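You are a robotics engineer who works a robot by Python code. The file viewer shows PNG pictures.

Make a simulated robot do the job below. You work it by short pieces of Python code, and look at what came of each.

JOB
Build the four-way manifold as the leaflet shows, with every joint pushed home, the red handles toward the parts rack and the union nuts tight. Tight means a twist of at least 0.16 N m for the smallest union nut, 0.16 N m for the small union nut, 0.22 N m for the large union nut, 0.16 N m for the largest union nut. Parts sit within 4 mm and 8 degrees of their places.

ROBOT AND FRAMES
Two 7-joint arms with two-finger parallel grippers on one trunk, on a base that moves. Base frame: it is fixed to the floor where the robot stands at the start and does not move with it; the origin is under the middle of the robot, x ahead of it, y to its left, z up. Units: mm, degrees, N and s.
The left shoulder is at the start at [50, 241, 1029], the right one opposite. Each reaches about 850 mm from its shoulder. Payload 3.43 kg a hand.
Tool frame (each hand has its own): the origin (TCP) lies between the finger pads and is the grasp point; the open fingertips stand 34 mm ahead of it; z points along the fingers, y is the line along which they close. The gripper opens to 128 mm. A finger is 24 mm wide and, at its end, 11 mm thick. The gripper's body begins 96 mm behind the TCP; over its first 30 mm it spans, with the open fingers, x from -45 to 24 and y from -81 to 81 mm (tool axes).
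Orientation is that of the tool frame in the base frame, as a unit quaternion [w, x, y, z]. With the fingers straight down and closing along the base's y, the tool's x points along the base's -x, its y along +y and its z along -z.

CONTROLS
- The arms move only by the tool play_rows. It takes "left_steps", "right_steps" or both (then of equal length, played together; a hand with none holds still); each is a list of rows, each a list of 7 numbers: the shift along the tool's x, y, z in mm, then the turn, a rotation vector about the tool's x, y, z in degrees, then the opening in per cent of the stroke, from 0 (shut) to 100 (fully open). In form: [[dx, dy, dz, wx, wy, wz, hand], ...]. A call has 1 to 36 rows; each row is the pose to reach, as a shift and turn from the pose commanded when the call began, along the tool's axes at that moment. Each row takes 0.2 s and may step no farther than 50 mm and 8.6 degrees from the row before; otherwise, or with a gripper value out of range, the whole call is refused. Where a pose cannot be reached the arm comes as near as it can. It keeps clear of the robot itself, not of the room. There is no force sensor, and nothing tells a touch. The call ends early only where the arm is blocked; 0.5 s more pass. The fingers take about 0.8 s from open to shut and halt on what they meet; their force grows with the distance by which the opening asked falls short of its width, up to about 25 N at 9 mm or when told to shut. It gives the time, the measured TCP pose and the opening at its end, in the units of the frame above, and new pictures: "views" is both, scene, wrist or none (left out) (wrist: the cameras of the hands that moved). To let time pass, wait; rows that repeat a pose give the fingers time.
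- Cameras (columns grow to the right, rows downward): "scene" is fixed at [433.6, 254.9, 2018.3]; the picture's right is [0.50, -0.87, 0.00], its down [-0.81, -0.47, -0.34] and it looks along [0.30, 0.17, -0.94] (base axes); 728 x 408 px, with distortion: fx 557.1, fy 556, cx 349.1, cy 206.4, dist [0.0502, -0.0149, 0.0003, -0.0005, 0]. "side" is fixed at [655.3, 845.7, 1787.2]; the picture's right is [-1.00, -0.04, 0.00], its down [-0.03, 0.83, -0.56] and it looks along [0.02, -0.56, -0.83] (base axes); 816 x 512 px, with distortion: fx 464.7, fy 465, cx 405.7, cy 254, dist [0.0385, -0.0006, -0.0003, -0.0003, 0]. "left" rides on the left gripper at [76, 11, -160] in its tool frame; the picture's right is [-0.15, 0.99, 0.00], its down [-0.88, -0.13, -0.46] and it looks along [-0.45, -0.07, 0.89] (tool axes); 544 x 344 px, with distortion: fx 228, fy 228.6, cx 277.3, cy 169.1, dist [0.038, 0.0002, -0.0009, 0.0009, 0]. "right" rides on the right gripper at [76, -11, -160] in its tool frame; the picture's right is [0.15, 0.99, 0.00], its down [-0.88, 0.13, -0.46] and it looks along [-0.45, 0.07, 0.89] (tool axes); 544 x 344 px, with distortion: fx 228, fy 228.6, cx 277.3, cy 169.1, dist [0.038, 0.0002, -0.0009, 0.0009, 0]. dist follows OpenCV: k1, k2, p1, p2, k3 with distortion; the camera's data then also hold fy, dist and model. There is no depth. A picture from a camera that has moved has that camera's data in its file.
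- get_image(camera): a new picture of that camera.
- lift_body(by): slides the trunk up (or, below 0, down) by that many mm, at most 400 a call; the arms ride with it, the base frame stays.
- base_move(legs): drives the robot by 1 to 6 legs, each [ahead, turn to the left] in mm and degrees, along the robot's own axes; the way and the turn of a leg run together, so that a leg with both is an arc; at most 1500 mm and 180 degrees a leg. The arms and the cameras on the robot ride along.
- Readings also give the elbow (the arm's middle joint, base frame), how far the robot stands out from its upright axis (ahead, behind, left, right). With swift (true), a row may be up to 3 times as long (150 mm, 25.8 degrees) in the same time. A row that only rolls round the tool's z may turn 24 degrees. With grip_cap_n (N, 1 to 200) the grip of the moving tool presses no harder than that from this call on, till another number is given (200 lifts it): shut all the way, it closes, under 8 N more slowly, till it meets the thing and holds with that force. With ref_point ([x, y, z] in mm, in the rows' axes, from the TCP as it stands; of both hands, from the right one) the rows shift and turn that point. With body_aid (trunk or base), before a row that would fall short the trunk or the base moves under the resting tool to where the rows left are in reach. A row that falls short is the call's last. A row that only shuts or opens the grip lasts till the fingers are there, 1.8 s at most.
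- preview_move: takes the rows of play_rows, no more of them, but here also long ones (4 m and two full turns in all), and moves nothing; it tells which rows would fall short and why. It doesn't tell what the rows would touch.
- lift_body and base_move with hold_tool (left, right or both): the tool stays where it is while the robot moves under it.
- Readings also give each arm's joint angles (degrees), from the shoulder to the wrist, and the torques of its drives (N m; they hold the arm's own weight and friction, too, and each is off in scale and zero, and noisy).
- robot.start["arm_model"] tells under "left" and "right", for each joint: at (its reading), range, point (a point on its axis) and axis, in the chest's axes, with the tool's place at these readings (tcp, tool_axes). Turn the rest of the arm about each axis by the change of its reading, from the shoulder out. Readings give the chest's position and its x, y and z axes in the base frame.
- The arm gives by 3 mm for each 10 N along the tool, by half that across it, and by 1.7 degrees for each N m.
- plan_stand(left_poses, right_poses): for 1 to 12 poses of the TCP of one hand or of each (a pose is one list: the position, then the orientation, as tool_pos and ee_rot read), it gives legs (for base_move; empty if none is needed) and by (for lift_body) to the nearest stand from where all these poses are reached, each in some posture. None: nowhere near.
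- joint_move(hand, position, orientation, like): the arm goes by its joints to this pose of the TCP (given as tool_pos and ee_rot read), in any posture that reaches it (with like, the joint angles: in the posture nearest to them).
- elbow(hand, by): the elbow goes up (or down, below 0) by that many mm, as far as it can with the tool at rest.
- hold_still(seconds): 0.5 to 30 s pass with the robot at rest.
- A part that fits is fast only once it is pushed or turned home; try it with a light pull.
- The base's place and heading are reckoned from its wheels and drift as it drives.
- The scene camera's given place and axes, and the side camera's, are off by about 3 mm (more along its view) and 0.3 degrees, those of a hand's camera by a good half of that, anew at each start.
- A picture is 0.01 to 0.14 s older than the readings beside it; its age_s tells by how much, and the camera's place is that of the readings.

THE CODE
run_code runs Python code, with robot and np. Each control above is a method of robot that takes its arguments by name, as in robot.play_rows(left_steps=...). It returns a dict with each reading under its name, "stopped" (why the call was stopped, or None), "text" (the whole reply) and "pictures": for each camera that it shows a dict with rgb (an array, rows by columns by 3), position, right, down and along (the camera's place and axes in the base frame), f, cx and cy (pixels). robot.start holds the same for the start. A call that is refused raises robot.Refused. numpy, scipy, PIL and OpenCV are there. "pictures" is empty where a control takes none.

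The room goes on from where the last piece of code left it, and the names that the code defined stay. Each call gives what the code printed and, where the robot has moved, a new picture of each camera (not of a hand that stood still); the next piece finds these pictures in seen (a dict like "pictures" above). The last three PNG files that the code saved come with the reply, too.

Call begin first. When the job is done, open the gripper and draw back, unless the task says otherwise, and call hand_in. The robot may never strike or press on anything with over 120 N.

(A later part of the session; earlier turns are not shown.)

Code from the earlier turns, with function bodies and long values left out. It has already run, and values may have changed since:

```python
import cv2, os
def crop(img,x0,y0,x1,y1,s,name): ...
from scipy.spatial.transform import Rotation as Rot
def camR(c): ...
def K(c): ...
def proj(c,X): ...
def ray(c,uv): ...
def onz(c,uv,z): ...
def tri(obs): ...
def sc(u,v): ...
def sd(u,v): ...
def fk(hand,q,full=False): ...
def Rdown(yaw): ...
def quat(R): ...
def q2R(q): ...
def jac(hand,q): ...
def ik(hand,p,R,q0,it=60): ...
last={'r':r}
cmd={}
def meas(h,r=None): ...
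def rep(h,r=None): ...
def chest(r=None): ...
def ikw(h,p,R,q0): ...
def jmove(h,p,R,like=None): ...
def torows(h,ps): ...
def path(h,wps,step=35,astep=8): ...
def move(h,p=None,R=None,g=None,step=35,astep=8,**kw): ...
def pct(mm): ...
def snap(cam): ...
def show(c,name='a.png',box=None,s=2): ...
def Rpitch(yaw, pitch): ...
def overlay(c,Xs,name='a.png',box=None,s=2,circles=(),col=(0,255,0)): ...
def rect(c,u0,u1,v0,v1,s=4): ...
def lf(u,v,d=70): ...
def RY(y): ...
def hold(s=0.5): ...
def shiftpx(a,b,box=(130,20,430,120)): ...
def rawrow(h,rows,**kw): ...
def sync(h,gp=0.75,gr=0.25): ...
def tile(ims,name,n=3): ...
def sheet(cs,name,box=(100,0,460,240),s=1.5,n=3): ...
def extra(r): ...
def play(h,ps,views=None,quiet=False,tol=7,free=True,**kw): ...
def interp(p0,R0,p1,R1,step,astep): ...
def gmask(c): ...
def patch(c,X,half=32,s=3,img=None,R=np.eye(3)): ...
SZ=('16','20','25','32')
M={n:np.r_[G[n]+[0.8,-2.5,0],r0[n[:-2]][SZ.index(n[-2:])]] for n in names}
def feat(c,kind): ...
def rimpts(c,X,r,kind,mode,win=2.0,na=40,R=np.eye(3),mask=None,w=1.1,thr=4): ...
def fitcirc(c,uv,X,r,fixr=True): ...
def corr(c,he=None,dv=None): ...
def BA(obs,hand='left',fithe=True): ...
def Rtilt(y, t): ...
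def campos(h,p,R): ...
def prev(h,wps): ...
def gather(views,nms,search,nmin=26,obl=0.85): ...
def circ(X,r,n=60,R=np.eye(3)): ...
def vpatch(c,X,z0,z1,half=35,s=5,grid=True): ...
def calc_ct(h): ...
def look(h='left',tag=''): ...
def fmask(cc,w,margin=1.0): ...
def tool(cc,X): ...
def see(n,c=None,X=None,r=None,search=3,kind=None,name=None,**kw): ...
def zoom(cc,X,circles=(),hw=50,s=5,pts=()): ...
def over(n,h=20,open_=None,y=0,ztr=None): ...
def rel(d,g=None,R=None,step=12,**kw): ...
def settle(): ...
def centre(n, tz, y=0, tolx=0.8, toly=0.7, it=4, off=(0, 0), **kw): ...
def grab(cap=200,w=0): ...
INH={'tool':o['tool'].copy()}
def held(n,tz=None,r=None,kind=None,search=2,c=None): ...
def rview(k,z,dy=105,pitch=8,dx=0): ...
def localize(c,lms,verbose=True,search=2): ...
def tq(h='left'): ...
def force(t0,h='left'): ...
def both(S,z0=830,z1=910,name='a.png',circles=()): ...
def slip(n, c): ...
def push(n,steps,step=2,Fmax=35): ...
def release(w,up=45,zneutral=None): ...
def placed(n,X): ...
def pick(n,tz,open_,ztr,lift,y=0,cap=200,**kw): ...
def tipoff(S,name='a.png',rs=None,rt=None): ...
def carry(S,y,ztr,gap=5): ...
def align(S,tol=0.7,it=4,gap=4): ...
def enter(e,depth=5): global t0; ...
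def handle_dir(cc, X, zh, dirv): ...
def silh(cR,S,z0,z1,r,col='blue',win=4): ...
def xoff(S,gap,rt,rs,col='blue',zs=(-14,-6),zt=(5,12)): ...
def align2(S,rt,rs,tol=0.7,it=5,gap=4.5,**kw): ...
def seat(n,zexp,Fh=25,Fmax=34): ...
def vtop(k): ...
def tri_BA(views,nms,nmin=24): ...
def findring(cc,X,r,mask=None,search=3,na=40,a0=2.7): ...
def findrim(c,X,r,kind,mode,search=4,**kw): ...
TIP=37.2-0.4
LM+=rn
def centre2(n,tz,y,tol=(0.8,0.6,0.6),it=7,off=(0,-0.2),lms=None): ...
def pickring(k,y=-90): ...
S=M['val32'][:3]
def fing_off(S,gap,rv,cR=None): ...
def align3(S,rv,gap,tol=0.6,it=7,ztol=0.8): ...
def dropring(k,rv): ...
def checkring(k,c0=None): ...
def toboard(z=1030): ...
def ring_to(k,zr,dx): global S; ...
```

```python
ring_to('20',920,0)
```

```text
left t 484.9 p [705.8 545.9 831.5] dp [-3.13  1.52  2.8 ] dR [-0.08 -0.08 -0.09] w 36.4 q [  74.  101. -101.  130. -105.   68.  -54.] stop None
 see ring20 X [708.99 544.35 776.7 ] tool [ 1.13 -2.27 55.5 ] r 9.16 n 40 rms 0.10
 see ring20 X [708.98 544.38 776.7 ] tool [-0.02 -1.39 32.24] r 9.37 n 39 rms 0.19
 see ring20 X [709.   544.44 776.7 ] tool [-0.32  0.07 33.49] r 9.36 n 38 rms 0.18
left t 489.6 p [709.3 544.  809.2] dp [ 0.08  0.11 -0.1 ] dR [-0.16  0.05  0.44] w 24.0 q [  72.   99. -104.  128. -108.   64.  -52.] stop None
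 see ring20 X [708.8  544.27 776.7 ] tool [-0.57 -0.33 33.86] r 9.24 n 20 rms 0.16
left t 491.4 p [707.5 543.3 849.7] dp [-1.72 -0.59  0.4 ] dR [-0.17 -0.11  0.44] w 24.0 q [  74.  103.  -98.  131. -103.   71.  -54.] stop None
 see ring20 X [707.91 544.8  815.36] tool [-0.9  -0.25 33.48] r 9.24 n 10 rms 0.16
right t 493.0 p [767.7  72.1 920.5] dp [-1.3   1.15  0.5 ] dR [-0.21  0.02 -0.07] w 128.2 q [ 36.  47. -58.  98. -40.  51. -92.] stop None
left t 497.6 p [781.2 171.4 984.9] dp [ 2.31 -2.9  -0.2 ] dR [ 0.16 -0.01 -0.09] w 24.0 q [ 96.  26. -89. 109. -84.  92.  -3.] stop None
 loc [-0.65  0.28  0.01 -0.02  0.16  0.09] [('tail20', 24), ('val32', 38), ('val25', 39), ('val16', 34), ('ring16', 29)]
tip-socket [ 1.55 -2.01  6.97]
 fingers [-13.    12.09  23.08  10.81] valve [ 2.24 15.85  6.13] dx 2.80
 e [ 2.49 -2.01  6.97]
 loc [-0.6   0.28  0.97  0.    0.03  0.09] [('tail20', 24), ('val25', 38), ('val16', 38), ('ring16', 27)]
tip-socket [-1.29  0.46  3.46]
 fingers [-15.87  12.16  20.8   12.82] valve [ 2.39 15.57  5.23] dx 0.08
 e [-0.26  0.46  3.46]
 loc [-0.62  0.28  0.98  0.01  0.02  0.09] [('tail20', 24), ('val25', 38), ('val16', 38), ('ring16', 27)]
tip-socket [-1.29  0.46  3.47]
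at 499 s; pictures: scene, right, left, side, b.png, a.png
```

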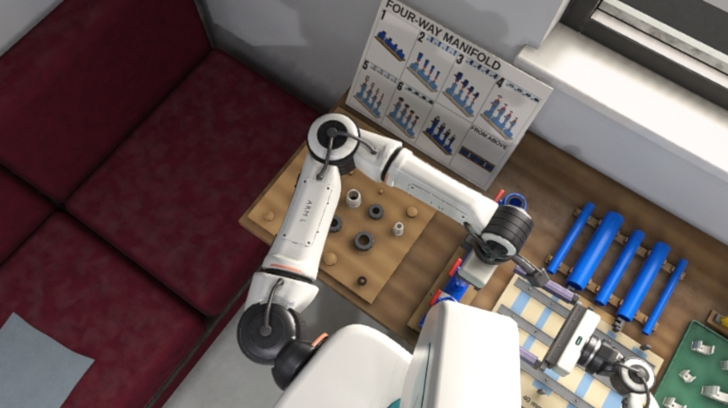

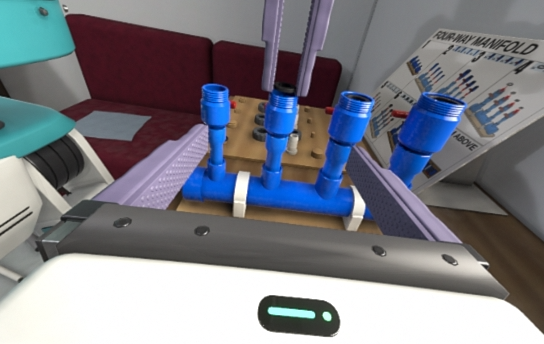

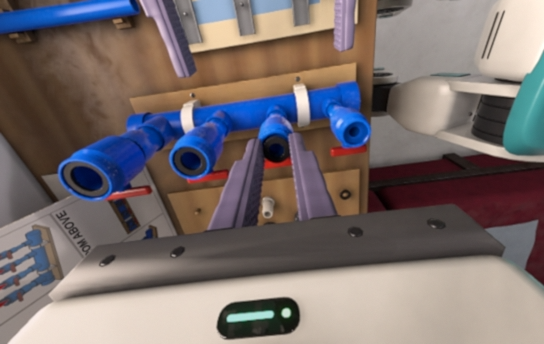

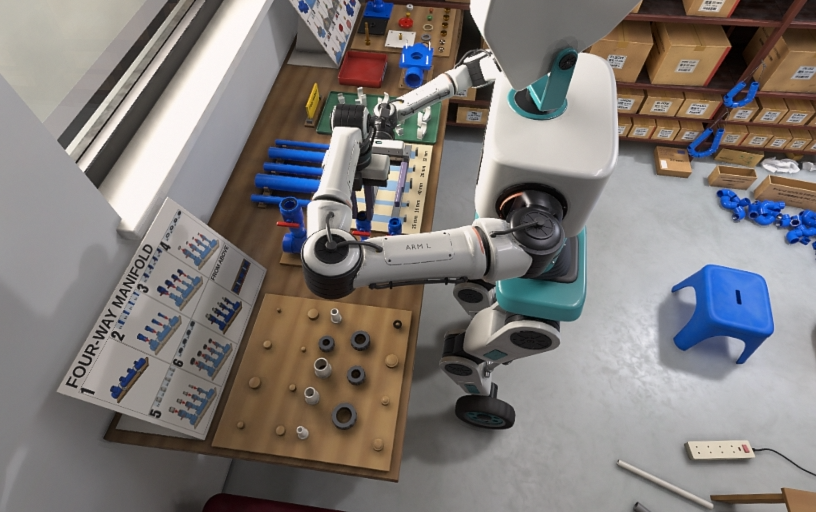

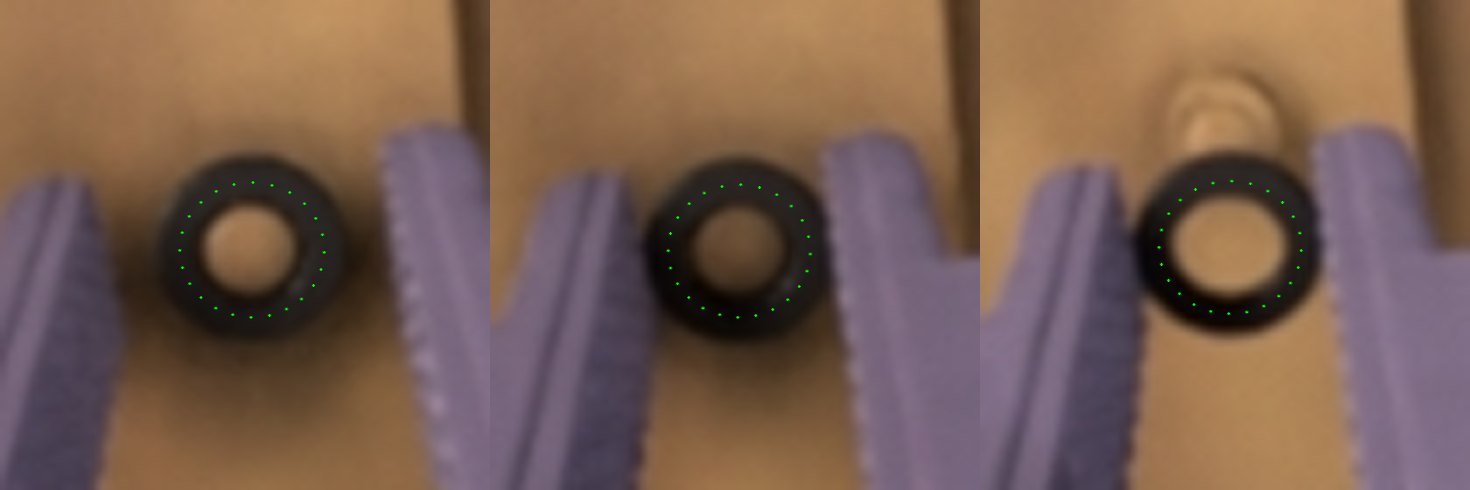

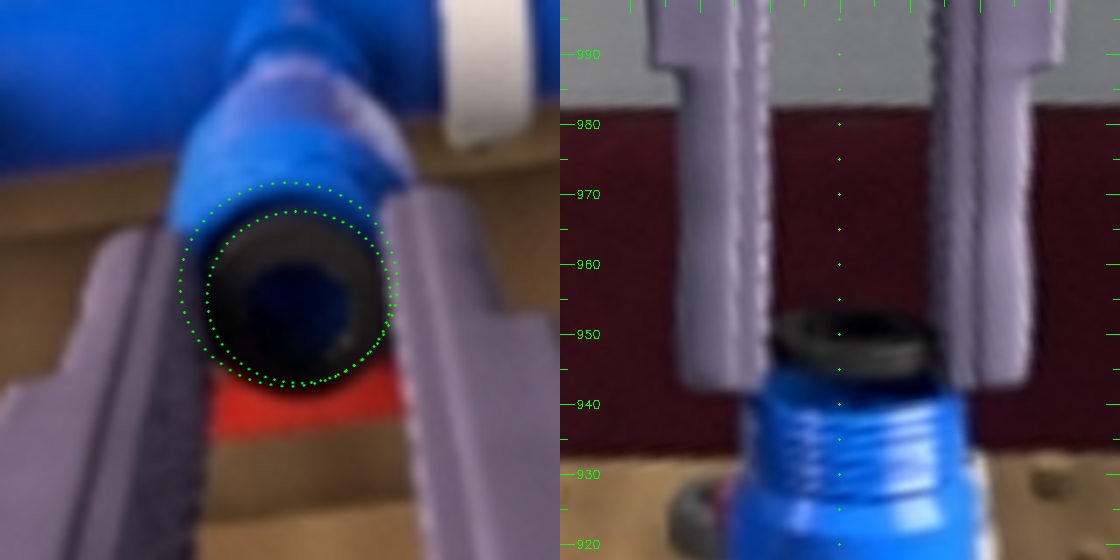

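```python
INH['tool'][0]=-0.7
c=dropring('20',15.7)
import shutil;shutil.copy('a.png','c.png')
ring_to('16',918,15)
```

```text
loc [-0.62  0.27  0.98  0.01  0.02  0.1 ] [('tail20', 24), ('val25', 38), ('val16', 38), ('ring16', 27)]
tip-socket [-1.3   0.84  3.47]
 fingers [-15.97  12.52  20.73  13.22] valve [ 2.45 15.56  5.38] dx -0.07
 e [-0.38  0.84  3.47]
 loc [ 0.14 -0.33  0.48 -0.05  0.1   0.15] [('tail20', 25), ('val25', 38), ('val16', 36), ('ring16', 27)]
tip-socket [-0.97  1.72  1.23]
 fingers [-15.53  12.09  21.21  12.62] valve [ 2.46 15.55  5.27] dx 0.38
 e [0.04 1.72 1.23]
 loc [-0.44 -0.45  1.08  0.01  0.14  0.12] [('tail20', 24), ('val25', 38), ('val16', 34), ('ring16', 26)]
tip-socket [-0.94  1.12  0.99]
 fingers [-15.49  12.07  21.36  12.61] valve [ 2.56 15.51  4.86] dx 0.38
 e [0.05 1.12 0.99]
 loc [-0.67 -0.66  0.97 -0.01  0.08  0.11] [('tail20', 24), ('val25', 38), ('val16', 34), ('ring16', 28)]
tip-socket [-1.13  0.74  0.96]
 fingers [-15.74  12.38  21.02  13.07] valve [ 2.57 15.5   5.12] dx 0.07
 e [-0.23  0.74  0.96]
left t 505.3 p [776.2 173.7 997.7] dp [-0.56 -0.51 -0.84] dR [-0.22  0.19 -0.12] w 31.0 q [ 97.  27. -88. 110. -82.  93.  -2.] stop None
 loc [ 0.47 -0.49  0.84 -0.07  0.19  0.06] [('tail20', 31), ('nut25', 19), ('val32', 40), ('val25', 31), ('val20', 39), ('val16', 34)]
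left t 511.3 p [688.8 363.9 829.4] dp [-2.28 -0.67  0.7 ] dR [ 0.16 -0.01  0.47] w 34.2 q [  71.   67. -101.  140. -117.   78.   -9.] stop None
 see ring16 X [691.07 364.62 776.7 ] tool [-0.1  -3.3  53.35] r 7.06 n 40 rms 0.13
 see ring16 X [691.1  364.65 776.7 ] tool [-0.19  2.66 33.5 ] r 7.26 n 34 rms 0.19
 see ring16 X [691.09 364.71 776.7 ] tool [-0.65  0.43 33.7 ] r 7.25 n 38 rms 0.15
 see ring16 X [691.13 364.64 776.7 ] tool [ 0.23 -0.23 33.53] r 7.29 n 39 rms 0.16
left t 517.2 p [691.  364.5 810.3] dp [-0.33  0.09  0.12] dR [0.04 0.04 0.44] w 20.6 q [  68.   66. -102.  137. -120.   76.  -10.] stop None
 see ring16 X [691.44 365.14 776.7 ] tool [ 0.08 -0.36 33.69] r 7.16 n 18 rms 0.09
left t 519.0 p [690.9 365.  851.3] dp [-0.43  0.59  1.12] dR [0.04 0.04 0.44] w 20.6 q [  73.   68.  -98.  141. -112.   80.  -10.] stop None
 see ring16 X [691.2  367.14 817.87] tool [-0.24 -0.62 33.53] r 7.16 n 9 rms 0.16
right t 520.4 p [708.8  76.8 918.6] dp [-0.68 -0.06  0.6 ] dR [-0.16 -0.05 -0.24] w 128.2 q [ 28.  54. -58. 109. -40.  46. -96.] stop None
left t 525.3 p [704.8 180.6 977.9] dp [ 0.9  -2.09 -0.4 ] dR [ 0.17  0.15 -0.09] w 20.6 q [ 94.  26. -88. 124. -85.  91.  12.] stop None
 loc [ 1.5   1.29 -0.82  0.03  0.23 -0.04] [('val25', 40), ('val20', 40)]
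tip-socket [ 2.65 -0.49  4.19]
 fingers [-12.15  12.02  20.54  12.28] valve [ 2.36 13.51  6.43] dx 1.84
 e [ 2.04 -0.49  4.19]
 loc [ 1.44  1.22 -0.96  0.03  0.27 -0.03] [('val25', 39), ('val20', 40)]
tip-socket [ 0.33 -0.27  3.09]
 fingers [-14.32  12.09  18.41  12.43] valve [ 2.3  13.53  6.51] dx -0.25
 e [-0.11 -0.27  3.09]
 loc [ 1.45  1.25 -0.99  0.03  0.26 -0.03] [('val25', 39), ('val20', 40)]
tip-socket [ 0.33 -0.24  3.06]
at 527 s; pictures: scene, right, left, side, c.png, b.png, a.png
```

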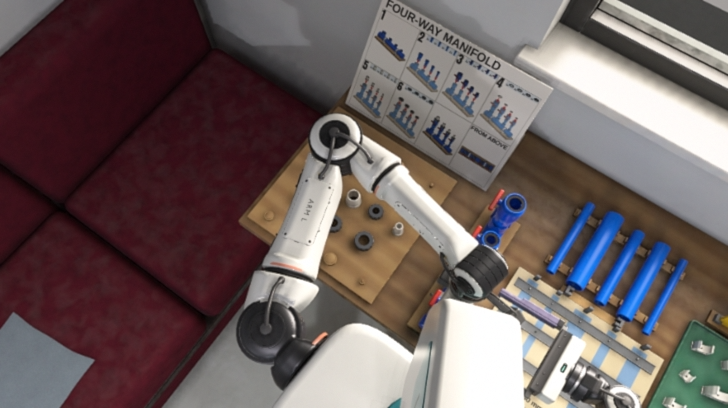

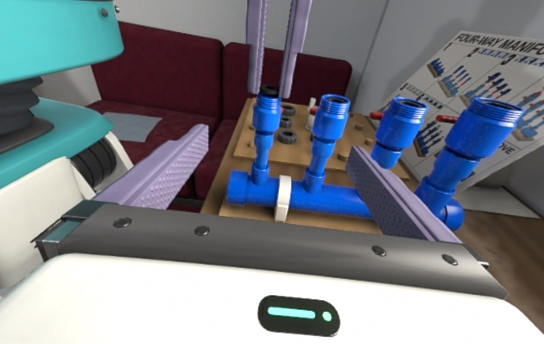

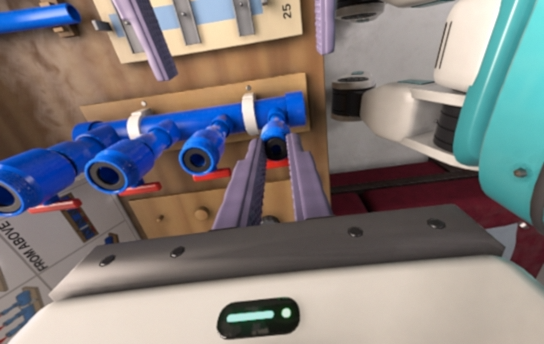

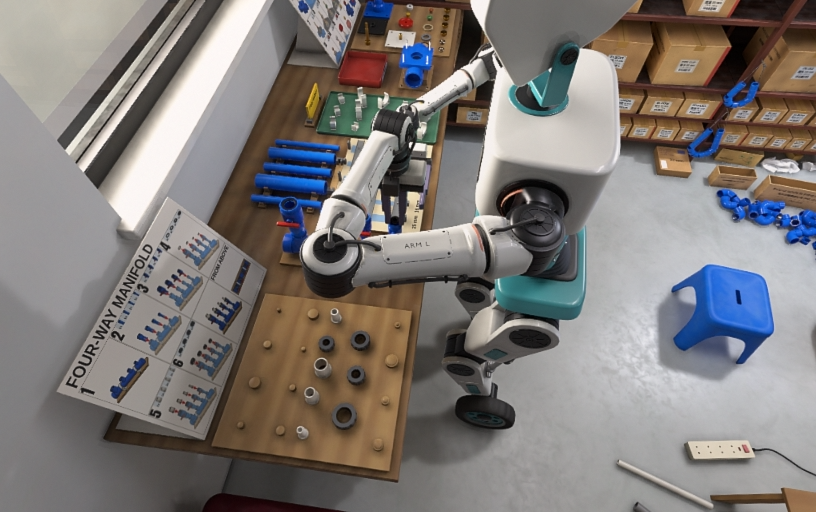

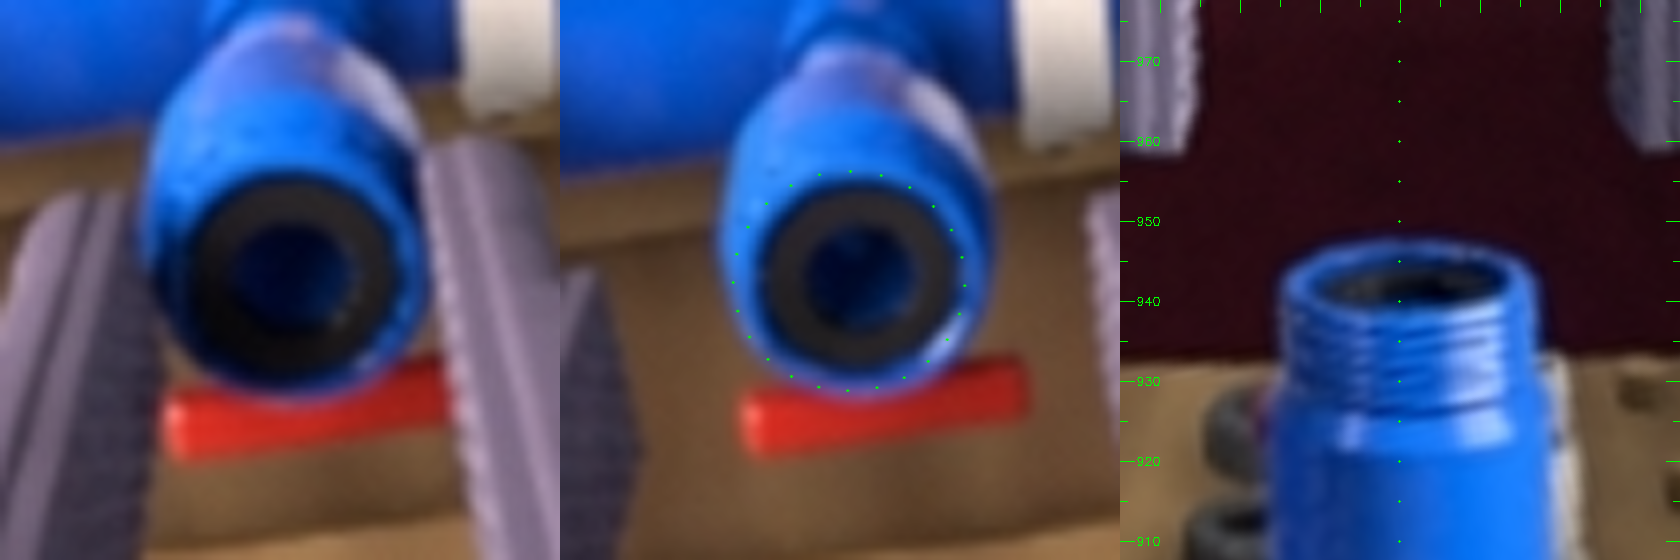

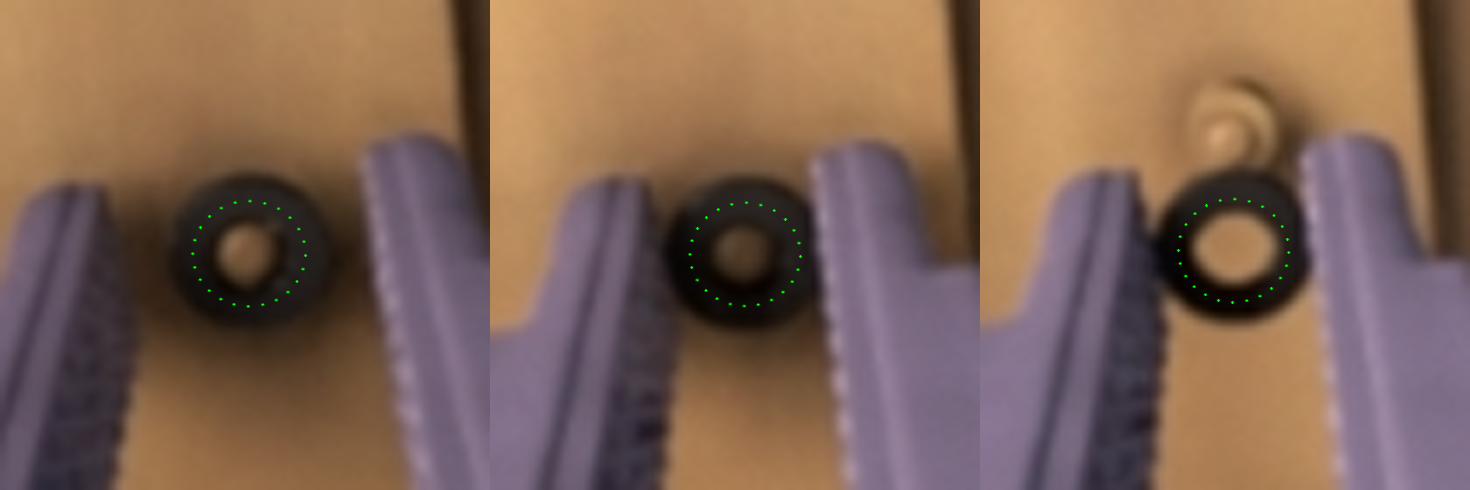

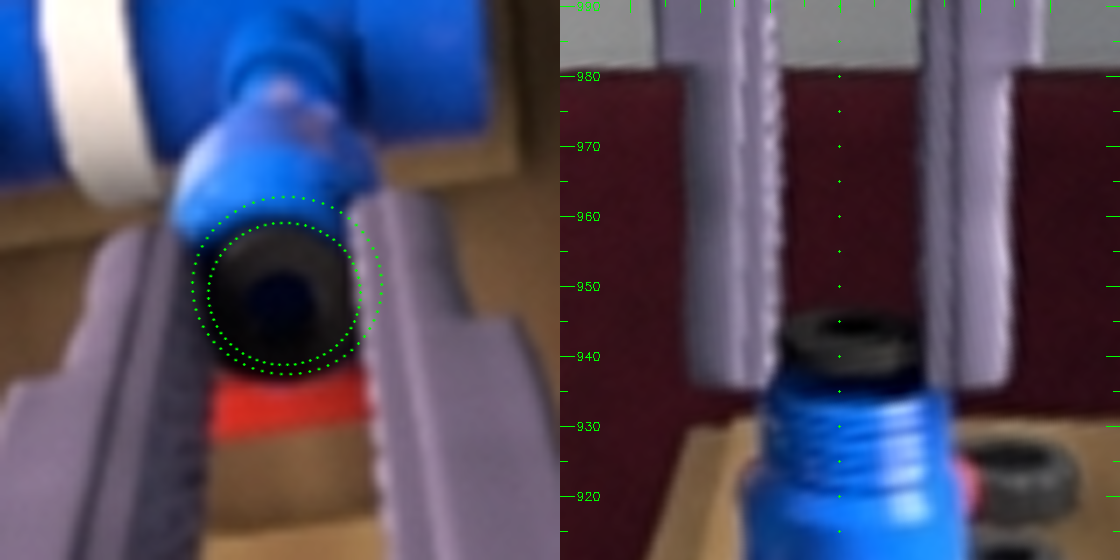

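```python
INH['tool'][0]=-0.2
c=dropring('16',13.6)
```

```text
loc [ 1.46  1.26 -1.01  0.03  0.26 -0.03] [('val25', 39), ('val20', 40)]
tip-socket [0.34 0.21 3.04]
 fingers [-14.23  11.76  18.4   12.35] valve [ 2.28 13.54  6.42] dx -0.20
 e [-0.06  0.21  3.04]
 loc [ 0.98  1.01 -0.49  0.03  0.17 -0.05] [('val25', 38), ('val20', 39)]
tip-socket [0.5  0.21 0.9 ]
 fingers [-14.23  12.    18.28  12.62] valve [ 2.11 13.52  6.62] dx -0.09
 e [0.06 0.21 0.9 ]
left t 530.8 p [701.5 181.  994.3] dp [-2.46  0.09 -0.59] dR [ 0.02 -0.11 -0.03] w 27.6 q [ 96.  26. -86. 124. -82.  92.  12.] stop None
 loc [ 0.29  0.23  1.71 -0.23  0.06  0.07] [('nut25', 18), ('val25', 38), ('val20', 35), ('val16', 35)]
at 532 s; pictures: scene, left, side, a.png
```

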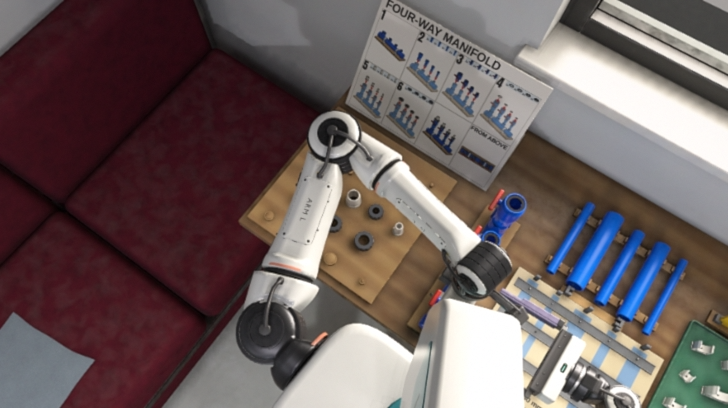

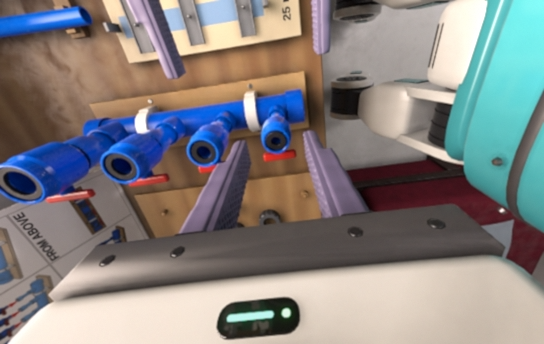

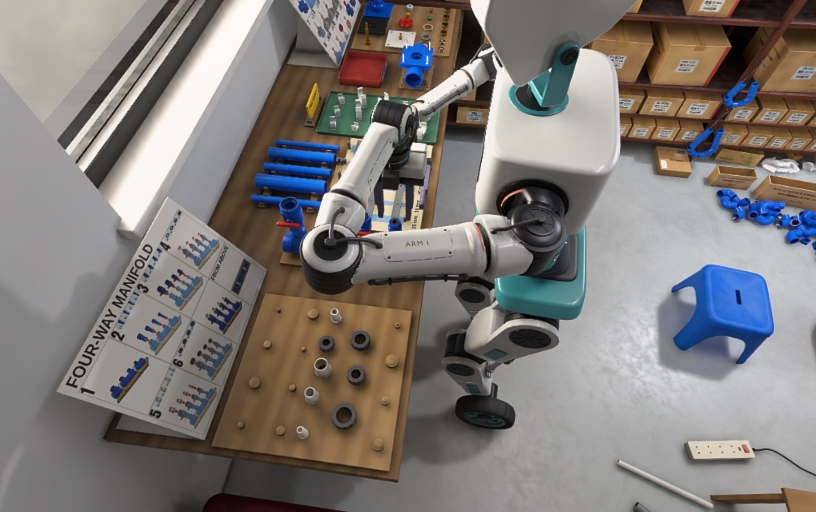

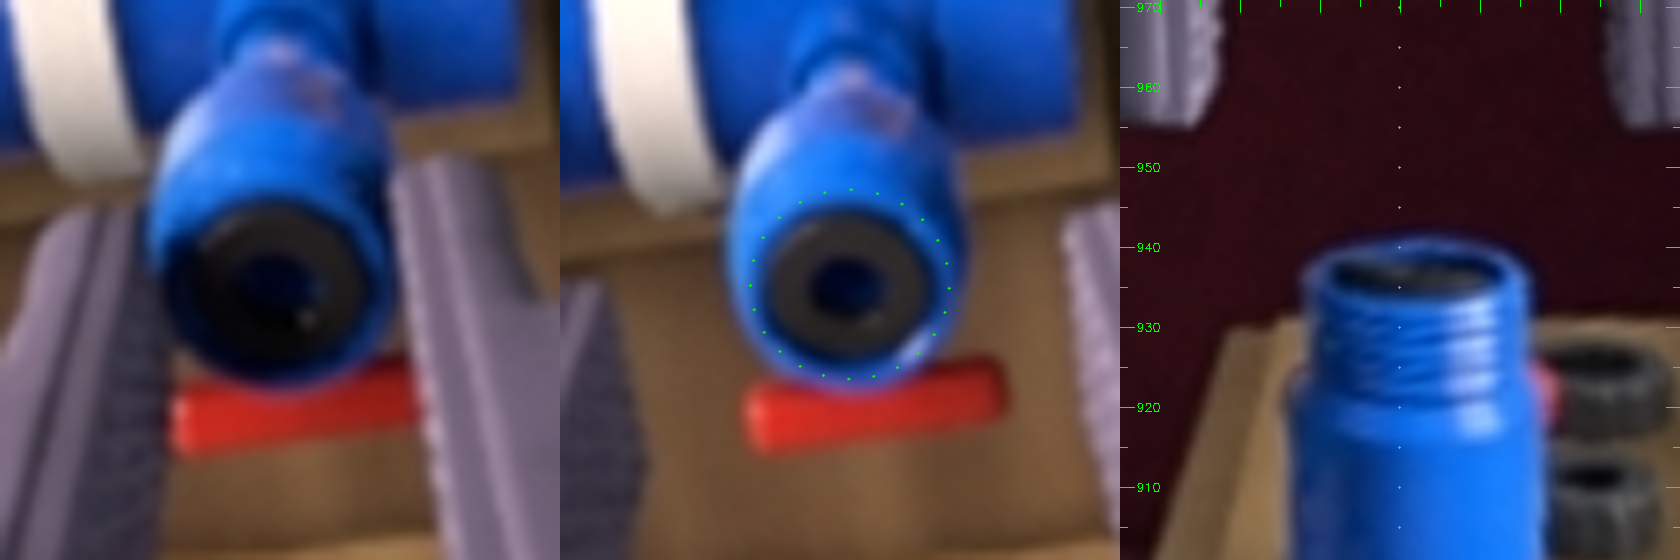

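```python
S=M['val16'][:3];ims=[];vv=[]
for p,R in [(S+[0,0,62],RY(-90)),(S+[0,0,62],RY(0)),(S+[0,0,62],RY(60)),(S+[0,0,62],RY(-150))]:
    if np.degrees(Rot.from_matrix(cmd['left'][1].T@R).magnitude())>140: move('left',None,RY(-45),quiet=True)
    move('left',p,R,pct(70),quiet=True);settle();c=look();cc=localize(c,LM,False);vv.append(c)
    ims.append(zoom(cc,S,[],22,9))
move('left',S+[0,30,90],RY(-90),quiet=True)
for z,pt in ((900,0),(960,15)):
    rview('16',z,dy=85,pitch=pt,dx=15);cR=look('right');ims.append(vpatch(corr(cR),S,S[2]-22,S[2]+22-1/9,22-1/18,9,False))
    ims.append(vpatch(corr(cR),M['val20'],M['val20'][2]-22,M['val20'][2]+22-1/9,22-1/18,9,False))
ims=[(255*(cv2.resize(i,(396,396))/255.)**0.7).astype(np.uint8) for i in ims]
tile(ims,'a.png',4)
```

```text
right t 549.1 p [711.9  96.2 900.1] dp [ 0.5  -0.57  0.1 ] dR [ 0.11 -0.01  0.23] w 128.2 q [  22.   46.  -56.  100.  -35.   50. -106.] stop None
right t 550.0 p [713.4  94.6 959.1] dp [ 2.   -2.17 -0.9 ] dR [-0.01  0.04  0.12] w 128.2 q [ 41.  56. -65. 118. -50.  39. -76.] stop None
at 550 s; pictures: scene, right, left, side, a.png
```

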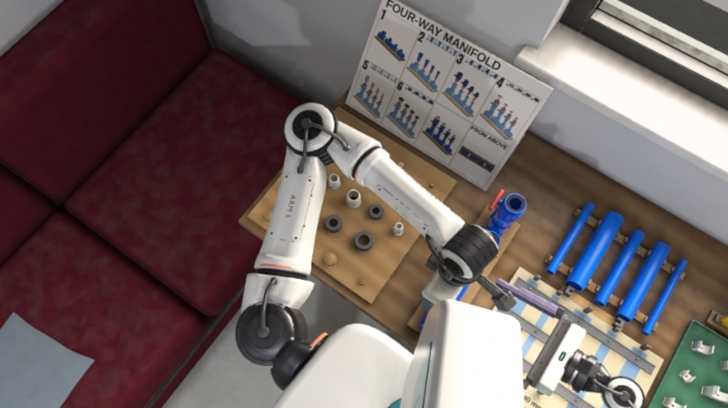

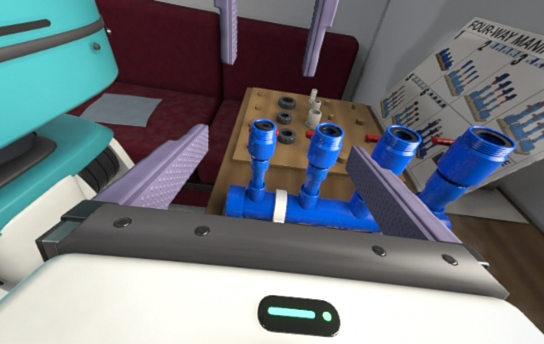

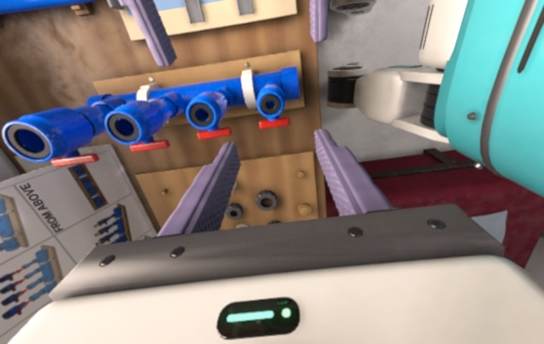

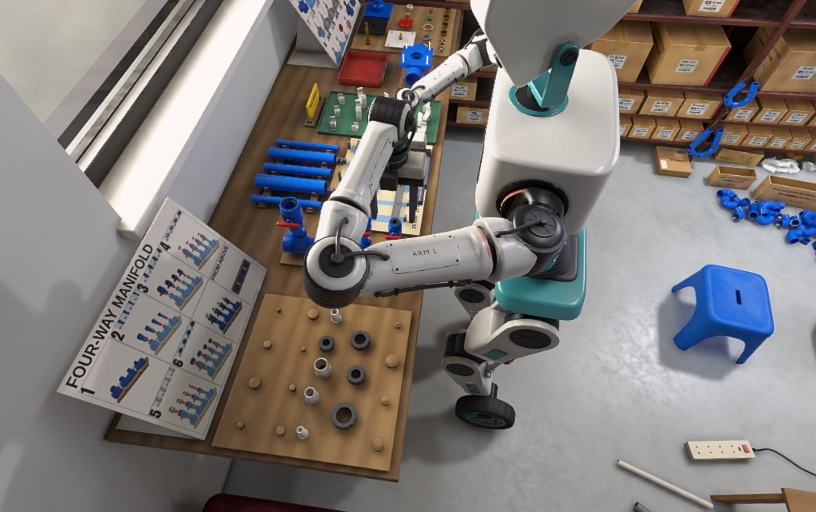

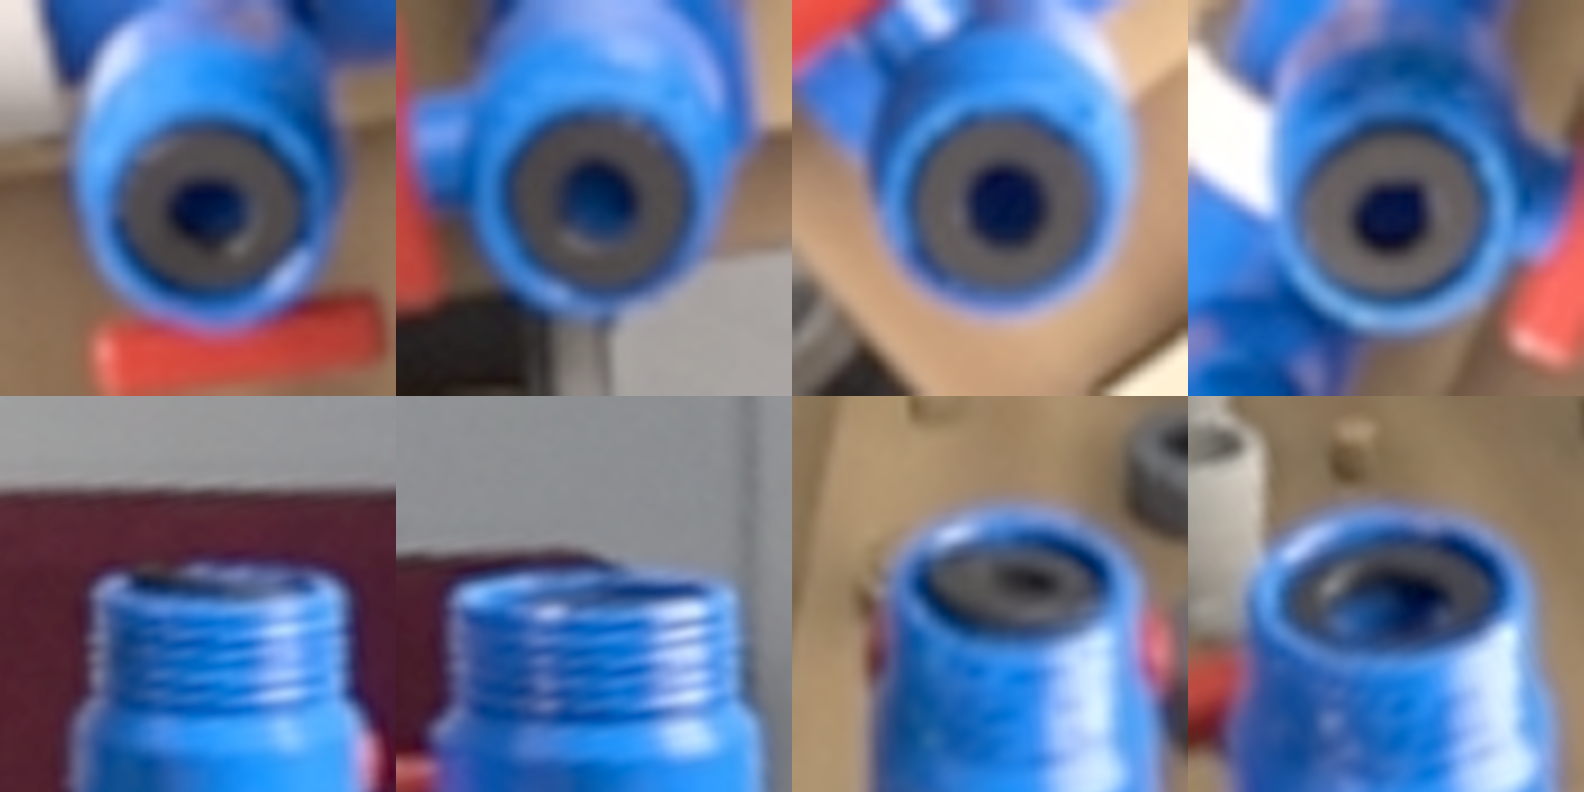

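```python
rview('16',900,dy=85,pitch=0,dx=15)
move('left',S+[0,-1.5,TIP+25],RY(-90),pct(0),quiet=True);play('left',[(cmd['left'][0],cmd['left'][1],0)]*2,quiet=True);settle()
for k in range(2):
    c=look();cc=localize(c,LM,False);e=cc['tcp'][0]-(S+[0,-1.5,TIP+7]);print(e);rel(-e,quiet=True);settle()
t0=np.mean([(hold(0.5),tq())[1] for i in range(2)],0)
ims=[]
for dz in (3.5,1.5,1.5,1.5,1.5,1.5):
    p=cmd['left'][0];play('left',path('left',[(p+[0,0,-dz],None,None,1)]),free=False,quiet=True);hold(0.5)
    c=look();cc=localize(c,LM,False);F=force(t0)
    print('cmd %.1f read %.1f loc %.1f'%(cmd['left'][0][2]-S[2]-TIP,meas('left')[0][2]-S[2]-TIP,cc['tcp'][0][2]-S[2]-TIP),F)
    cR=look('right');ims.append(vpatch(corr(cR),S,S[2]-22,S[2]+22-1/9,22-1/18,9,False))
    if F[2]>4: break
rel([0,0,25],step=6);cR=look('right');ims.append(vpatch(corr(cR),S,S[2]-22,S[2]+22-1/9,22-1/18,9,False))
tile([(255*(cv2.resize(i,(396,396))/255.)**0.7).astype(np.uint8) for i in ims],'a.png',4)
```

```text
right t 550.9 p [709.8  95.4 902.1] dp [-1.6  -1.37  2.1 ] dR [ 0.29  0.16 -0.06] w 128.2 q [  22.   46.  -56.  101.  -35.   50. -106.] stop None
[ 0.84 -1.66 16.48]
[1.61 0.37 0.38]
cmd 3.6 read 5.2 loc 4.0 [ 0.11 -0.26 -0.73]
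cmd 2.1 read 3.6 loc 3.6 [ 0.09 -0.04 -0.15]
cmd 0.6 read 2.1 loc 1.5 [ 0.16 -0.07 -0.3 ]
cmd -0.9 read 0.0 loc 0.5 [0.34 0.32 2.33]
cmd -2.4 read 0.0 loc 0.4 [-0.89 -0.17  5.3 ]
left t 564.7 p [702.1 180.3 997.1] dp [-0.63 -0.16  1.76] dR [-0.01 -0.1  -0.09] w 0.2 q [ 97.  26. -87. 124. -82.  92.  12.] stop None
at 565 s; pictures: scene, right, left, side, a.png
```

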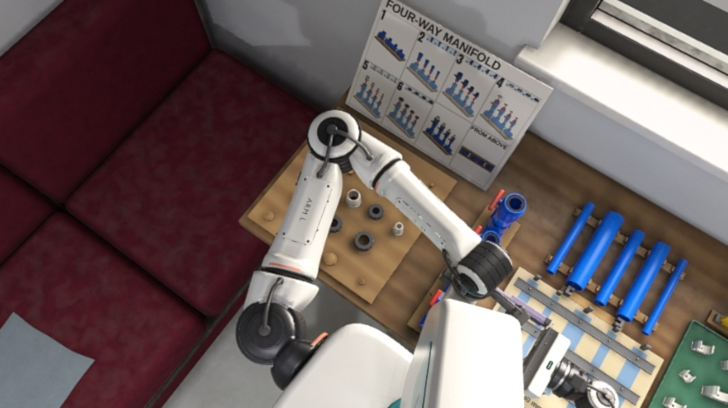

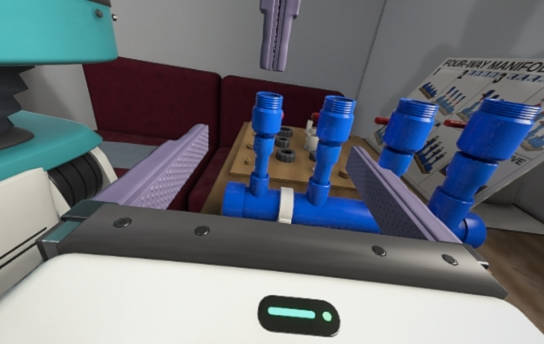

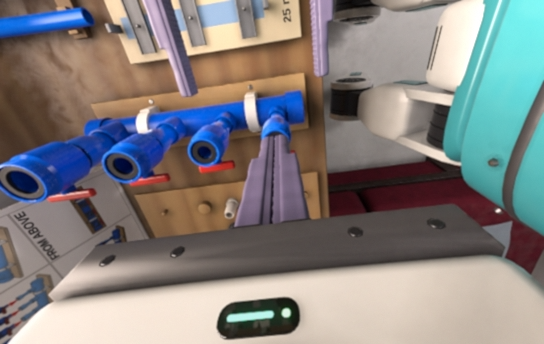

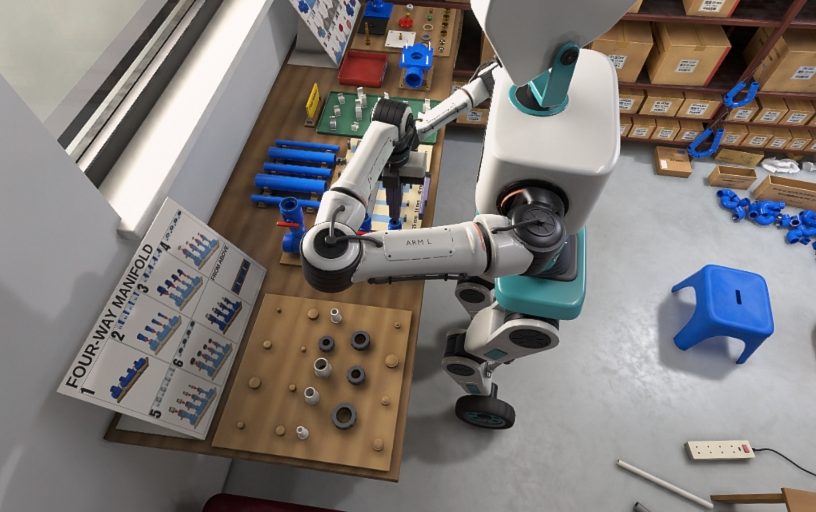

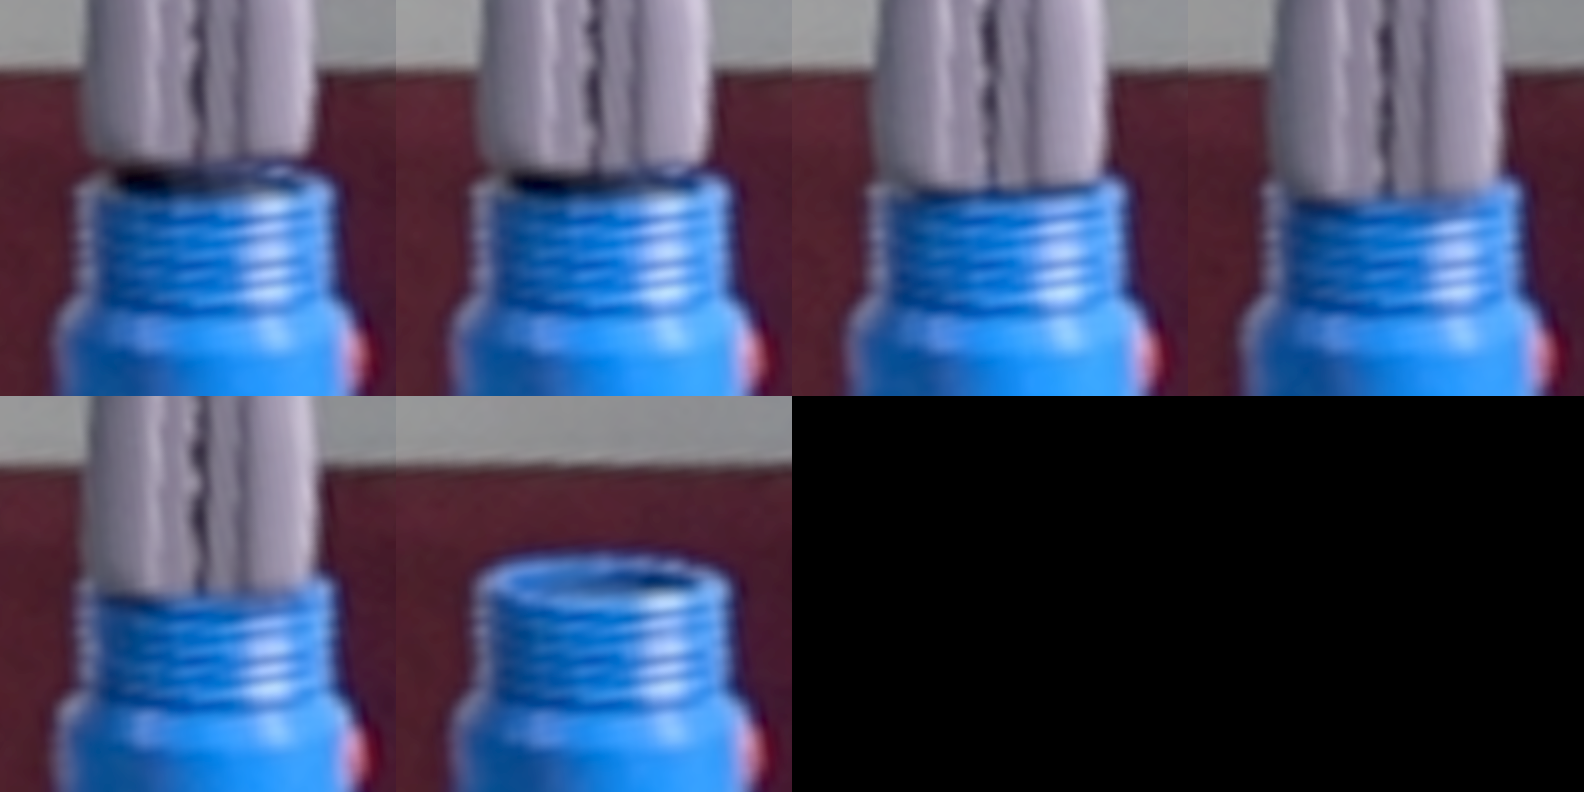

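```python
move('left',[760,300,1040],RY(-90),pct(60),quiet=True)
ims=[];ims2=[]
for k,dx in zip(SZ,(15,0,0,-10)):
    V=M['val'+k][:3];rview(k,V[2]+24,dy=85,pitch=15,dx=dx);cR=look('right')
    ims.append(vpatch(corr(cR),V,V[2]-25,V[2]+25-1/8,25-1/16,8,False))
rview('32',932,dx=-10)
for k in SZ:
    V=M['val'+k][:3];move('left',[V[0]+8,V[1]+76,1025],RY(-90),quiet=True);settle();c=look();cc=localize(c,LM,False)
    ims2.append(patch(cc,V,25,8)[0])
tile([(255*(cv2.resize(i,(400,400))/255.)**0.7).astype(np.uint8) for i in ims+ims2],'a.png',4)
```

```text
right t 566.8 p [713.4  95.8 961.8] dp [ 2.   -0.97  1.83] dR [-0.    0.14 -0.01] w 128.2 q [ 41.  56. -65. 118. -51.  39. -76.] stop None
right t 567.6 p [772.1  93.4 966.6] dp [ 1.18  2.55 -0.21] dR [-0.18  0.13  0.28] w 128.2 q [ 48.  49. -65. 106. -48.  45. -76.] stop None
right t 568.7 p [847.6  82.5 974.7] dp [-2.59 -0.58  0.57] dR [-0.13 -0.03  0.36] w 128.2 q [ 54.  39. -63.  88. -46.  55. -78.] stop None
right t 569.7 p [931.6  74.9 985.9] dp [ 1.62 -0.23  0.94] dR [0.11 0.15 0.1 ] w 128.2 q [ 62.  26. -62.  61. -45.  66. -83.] stop None
right t 570.6 p [927.8  53.1 933.1] dp [-0.27 -2.12  1.1 ] dR [ 0.02 -0.09  0.05] w 128.2 q [ 55.  22. -58.  49. -41.  73. -97.] stop None
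at 577 s; pictures: scene, right, left, side, a.png
```

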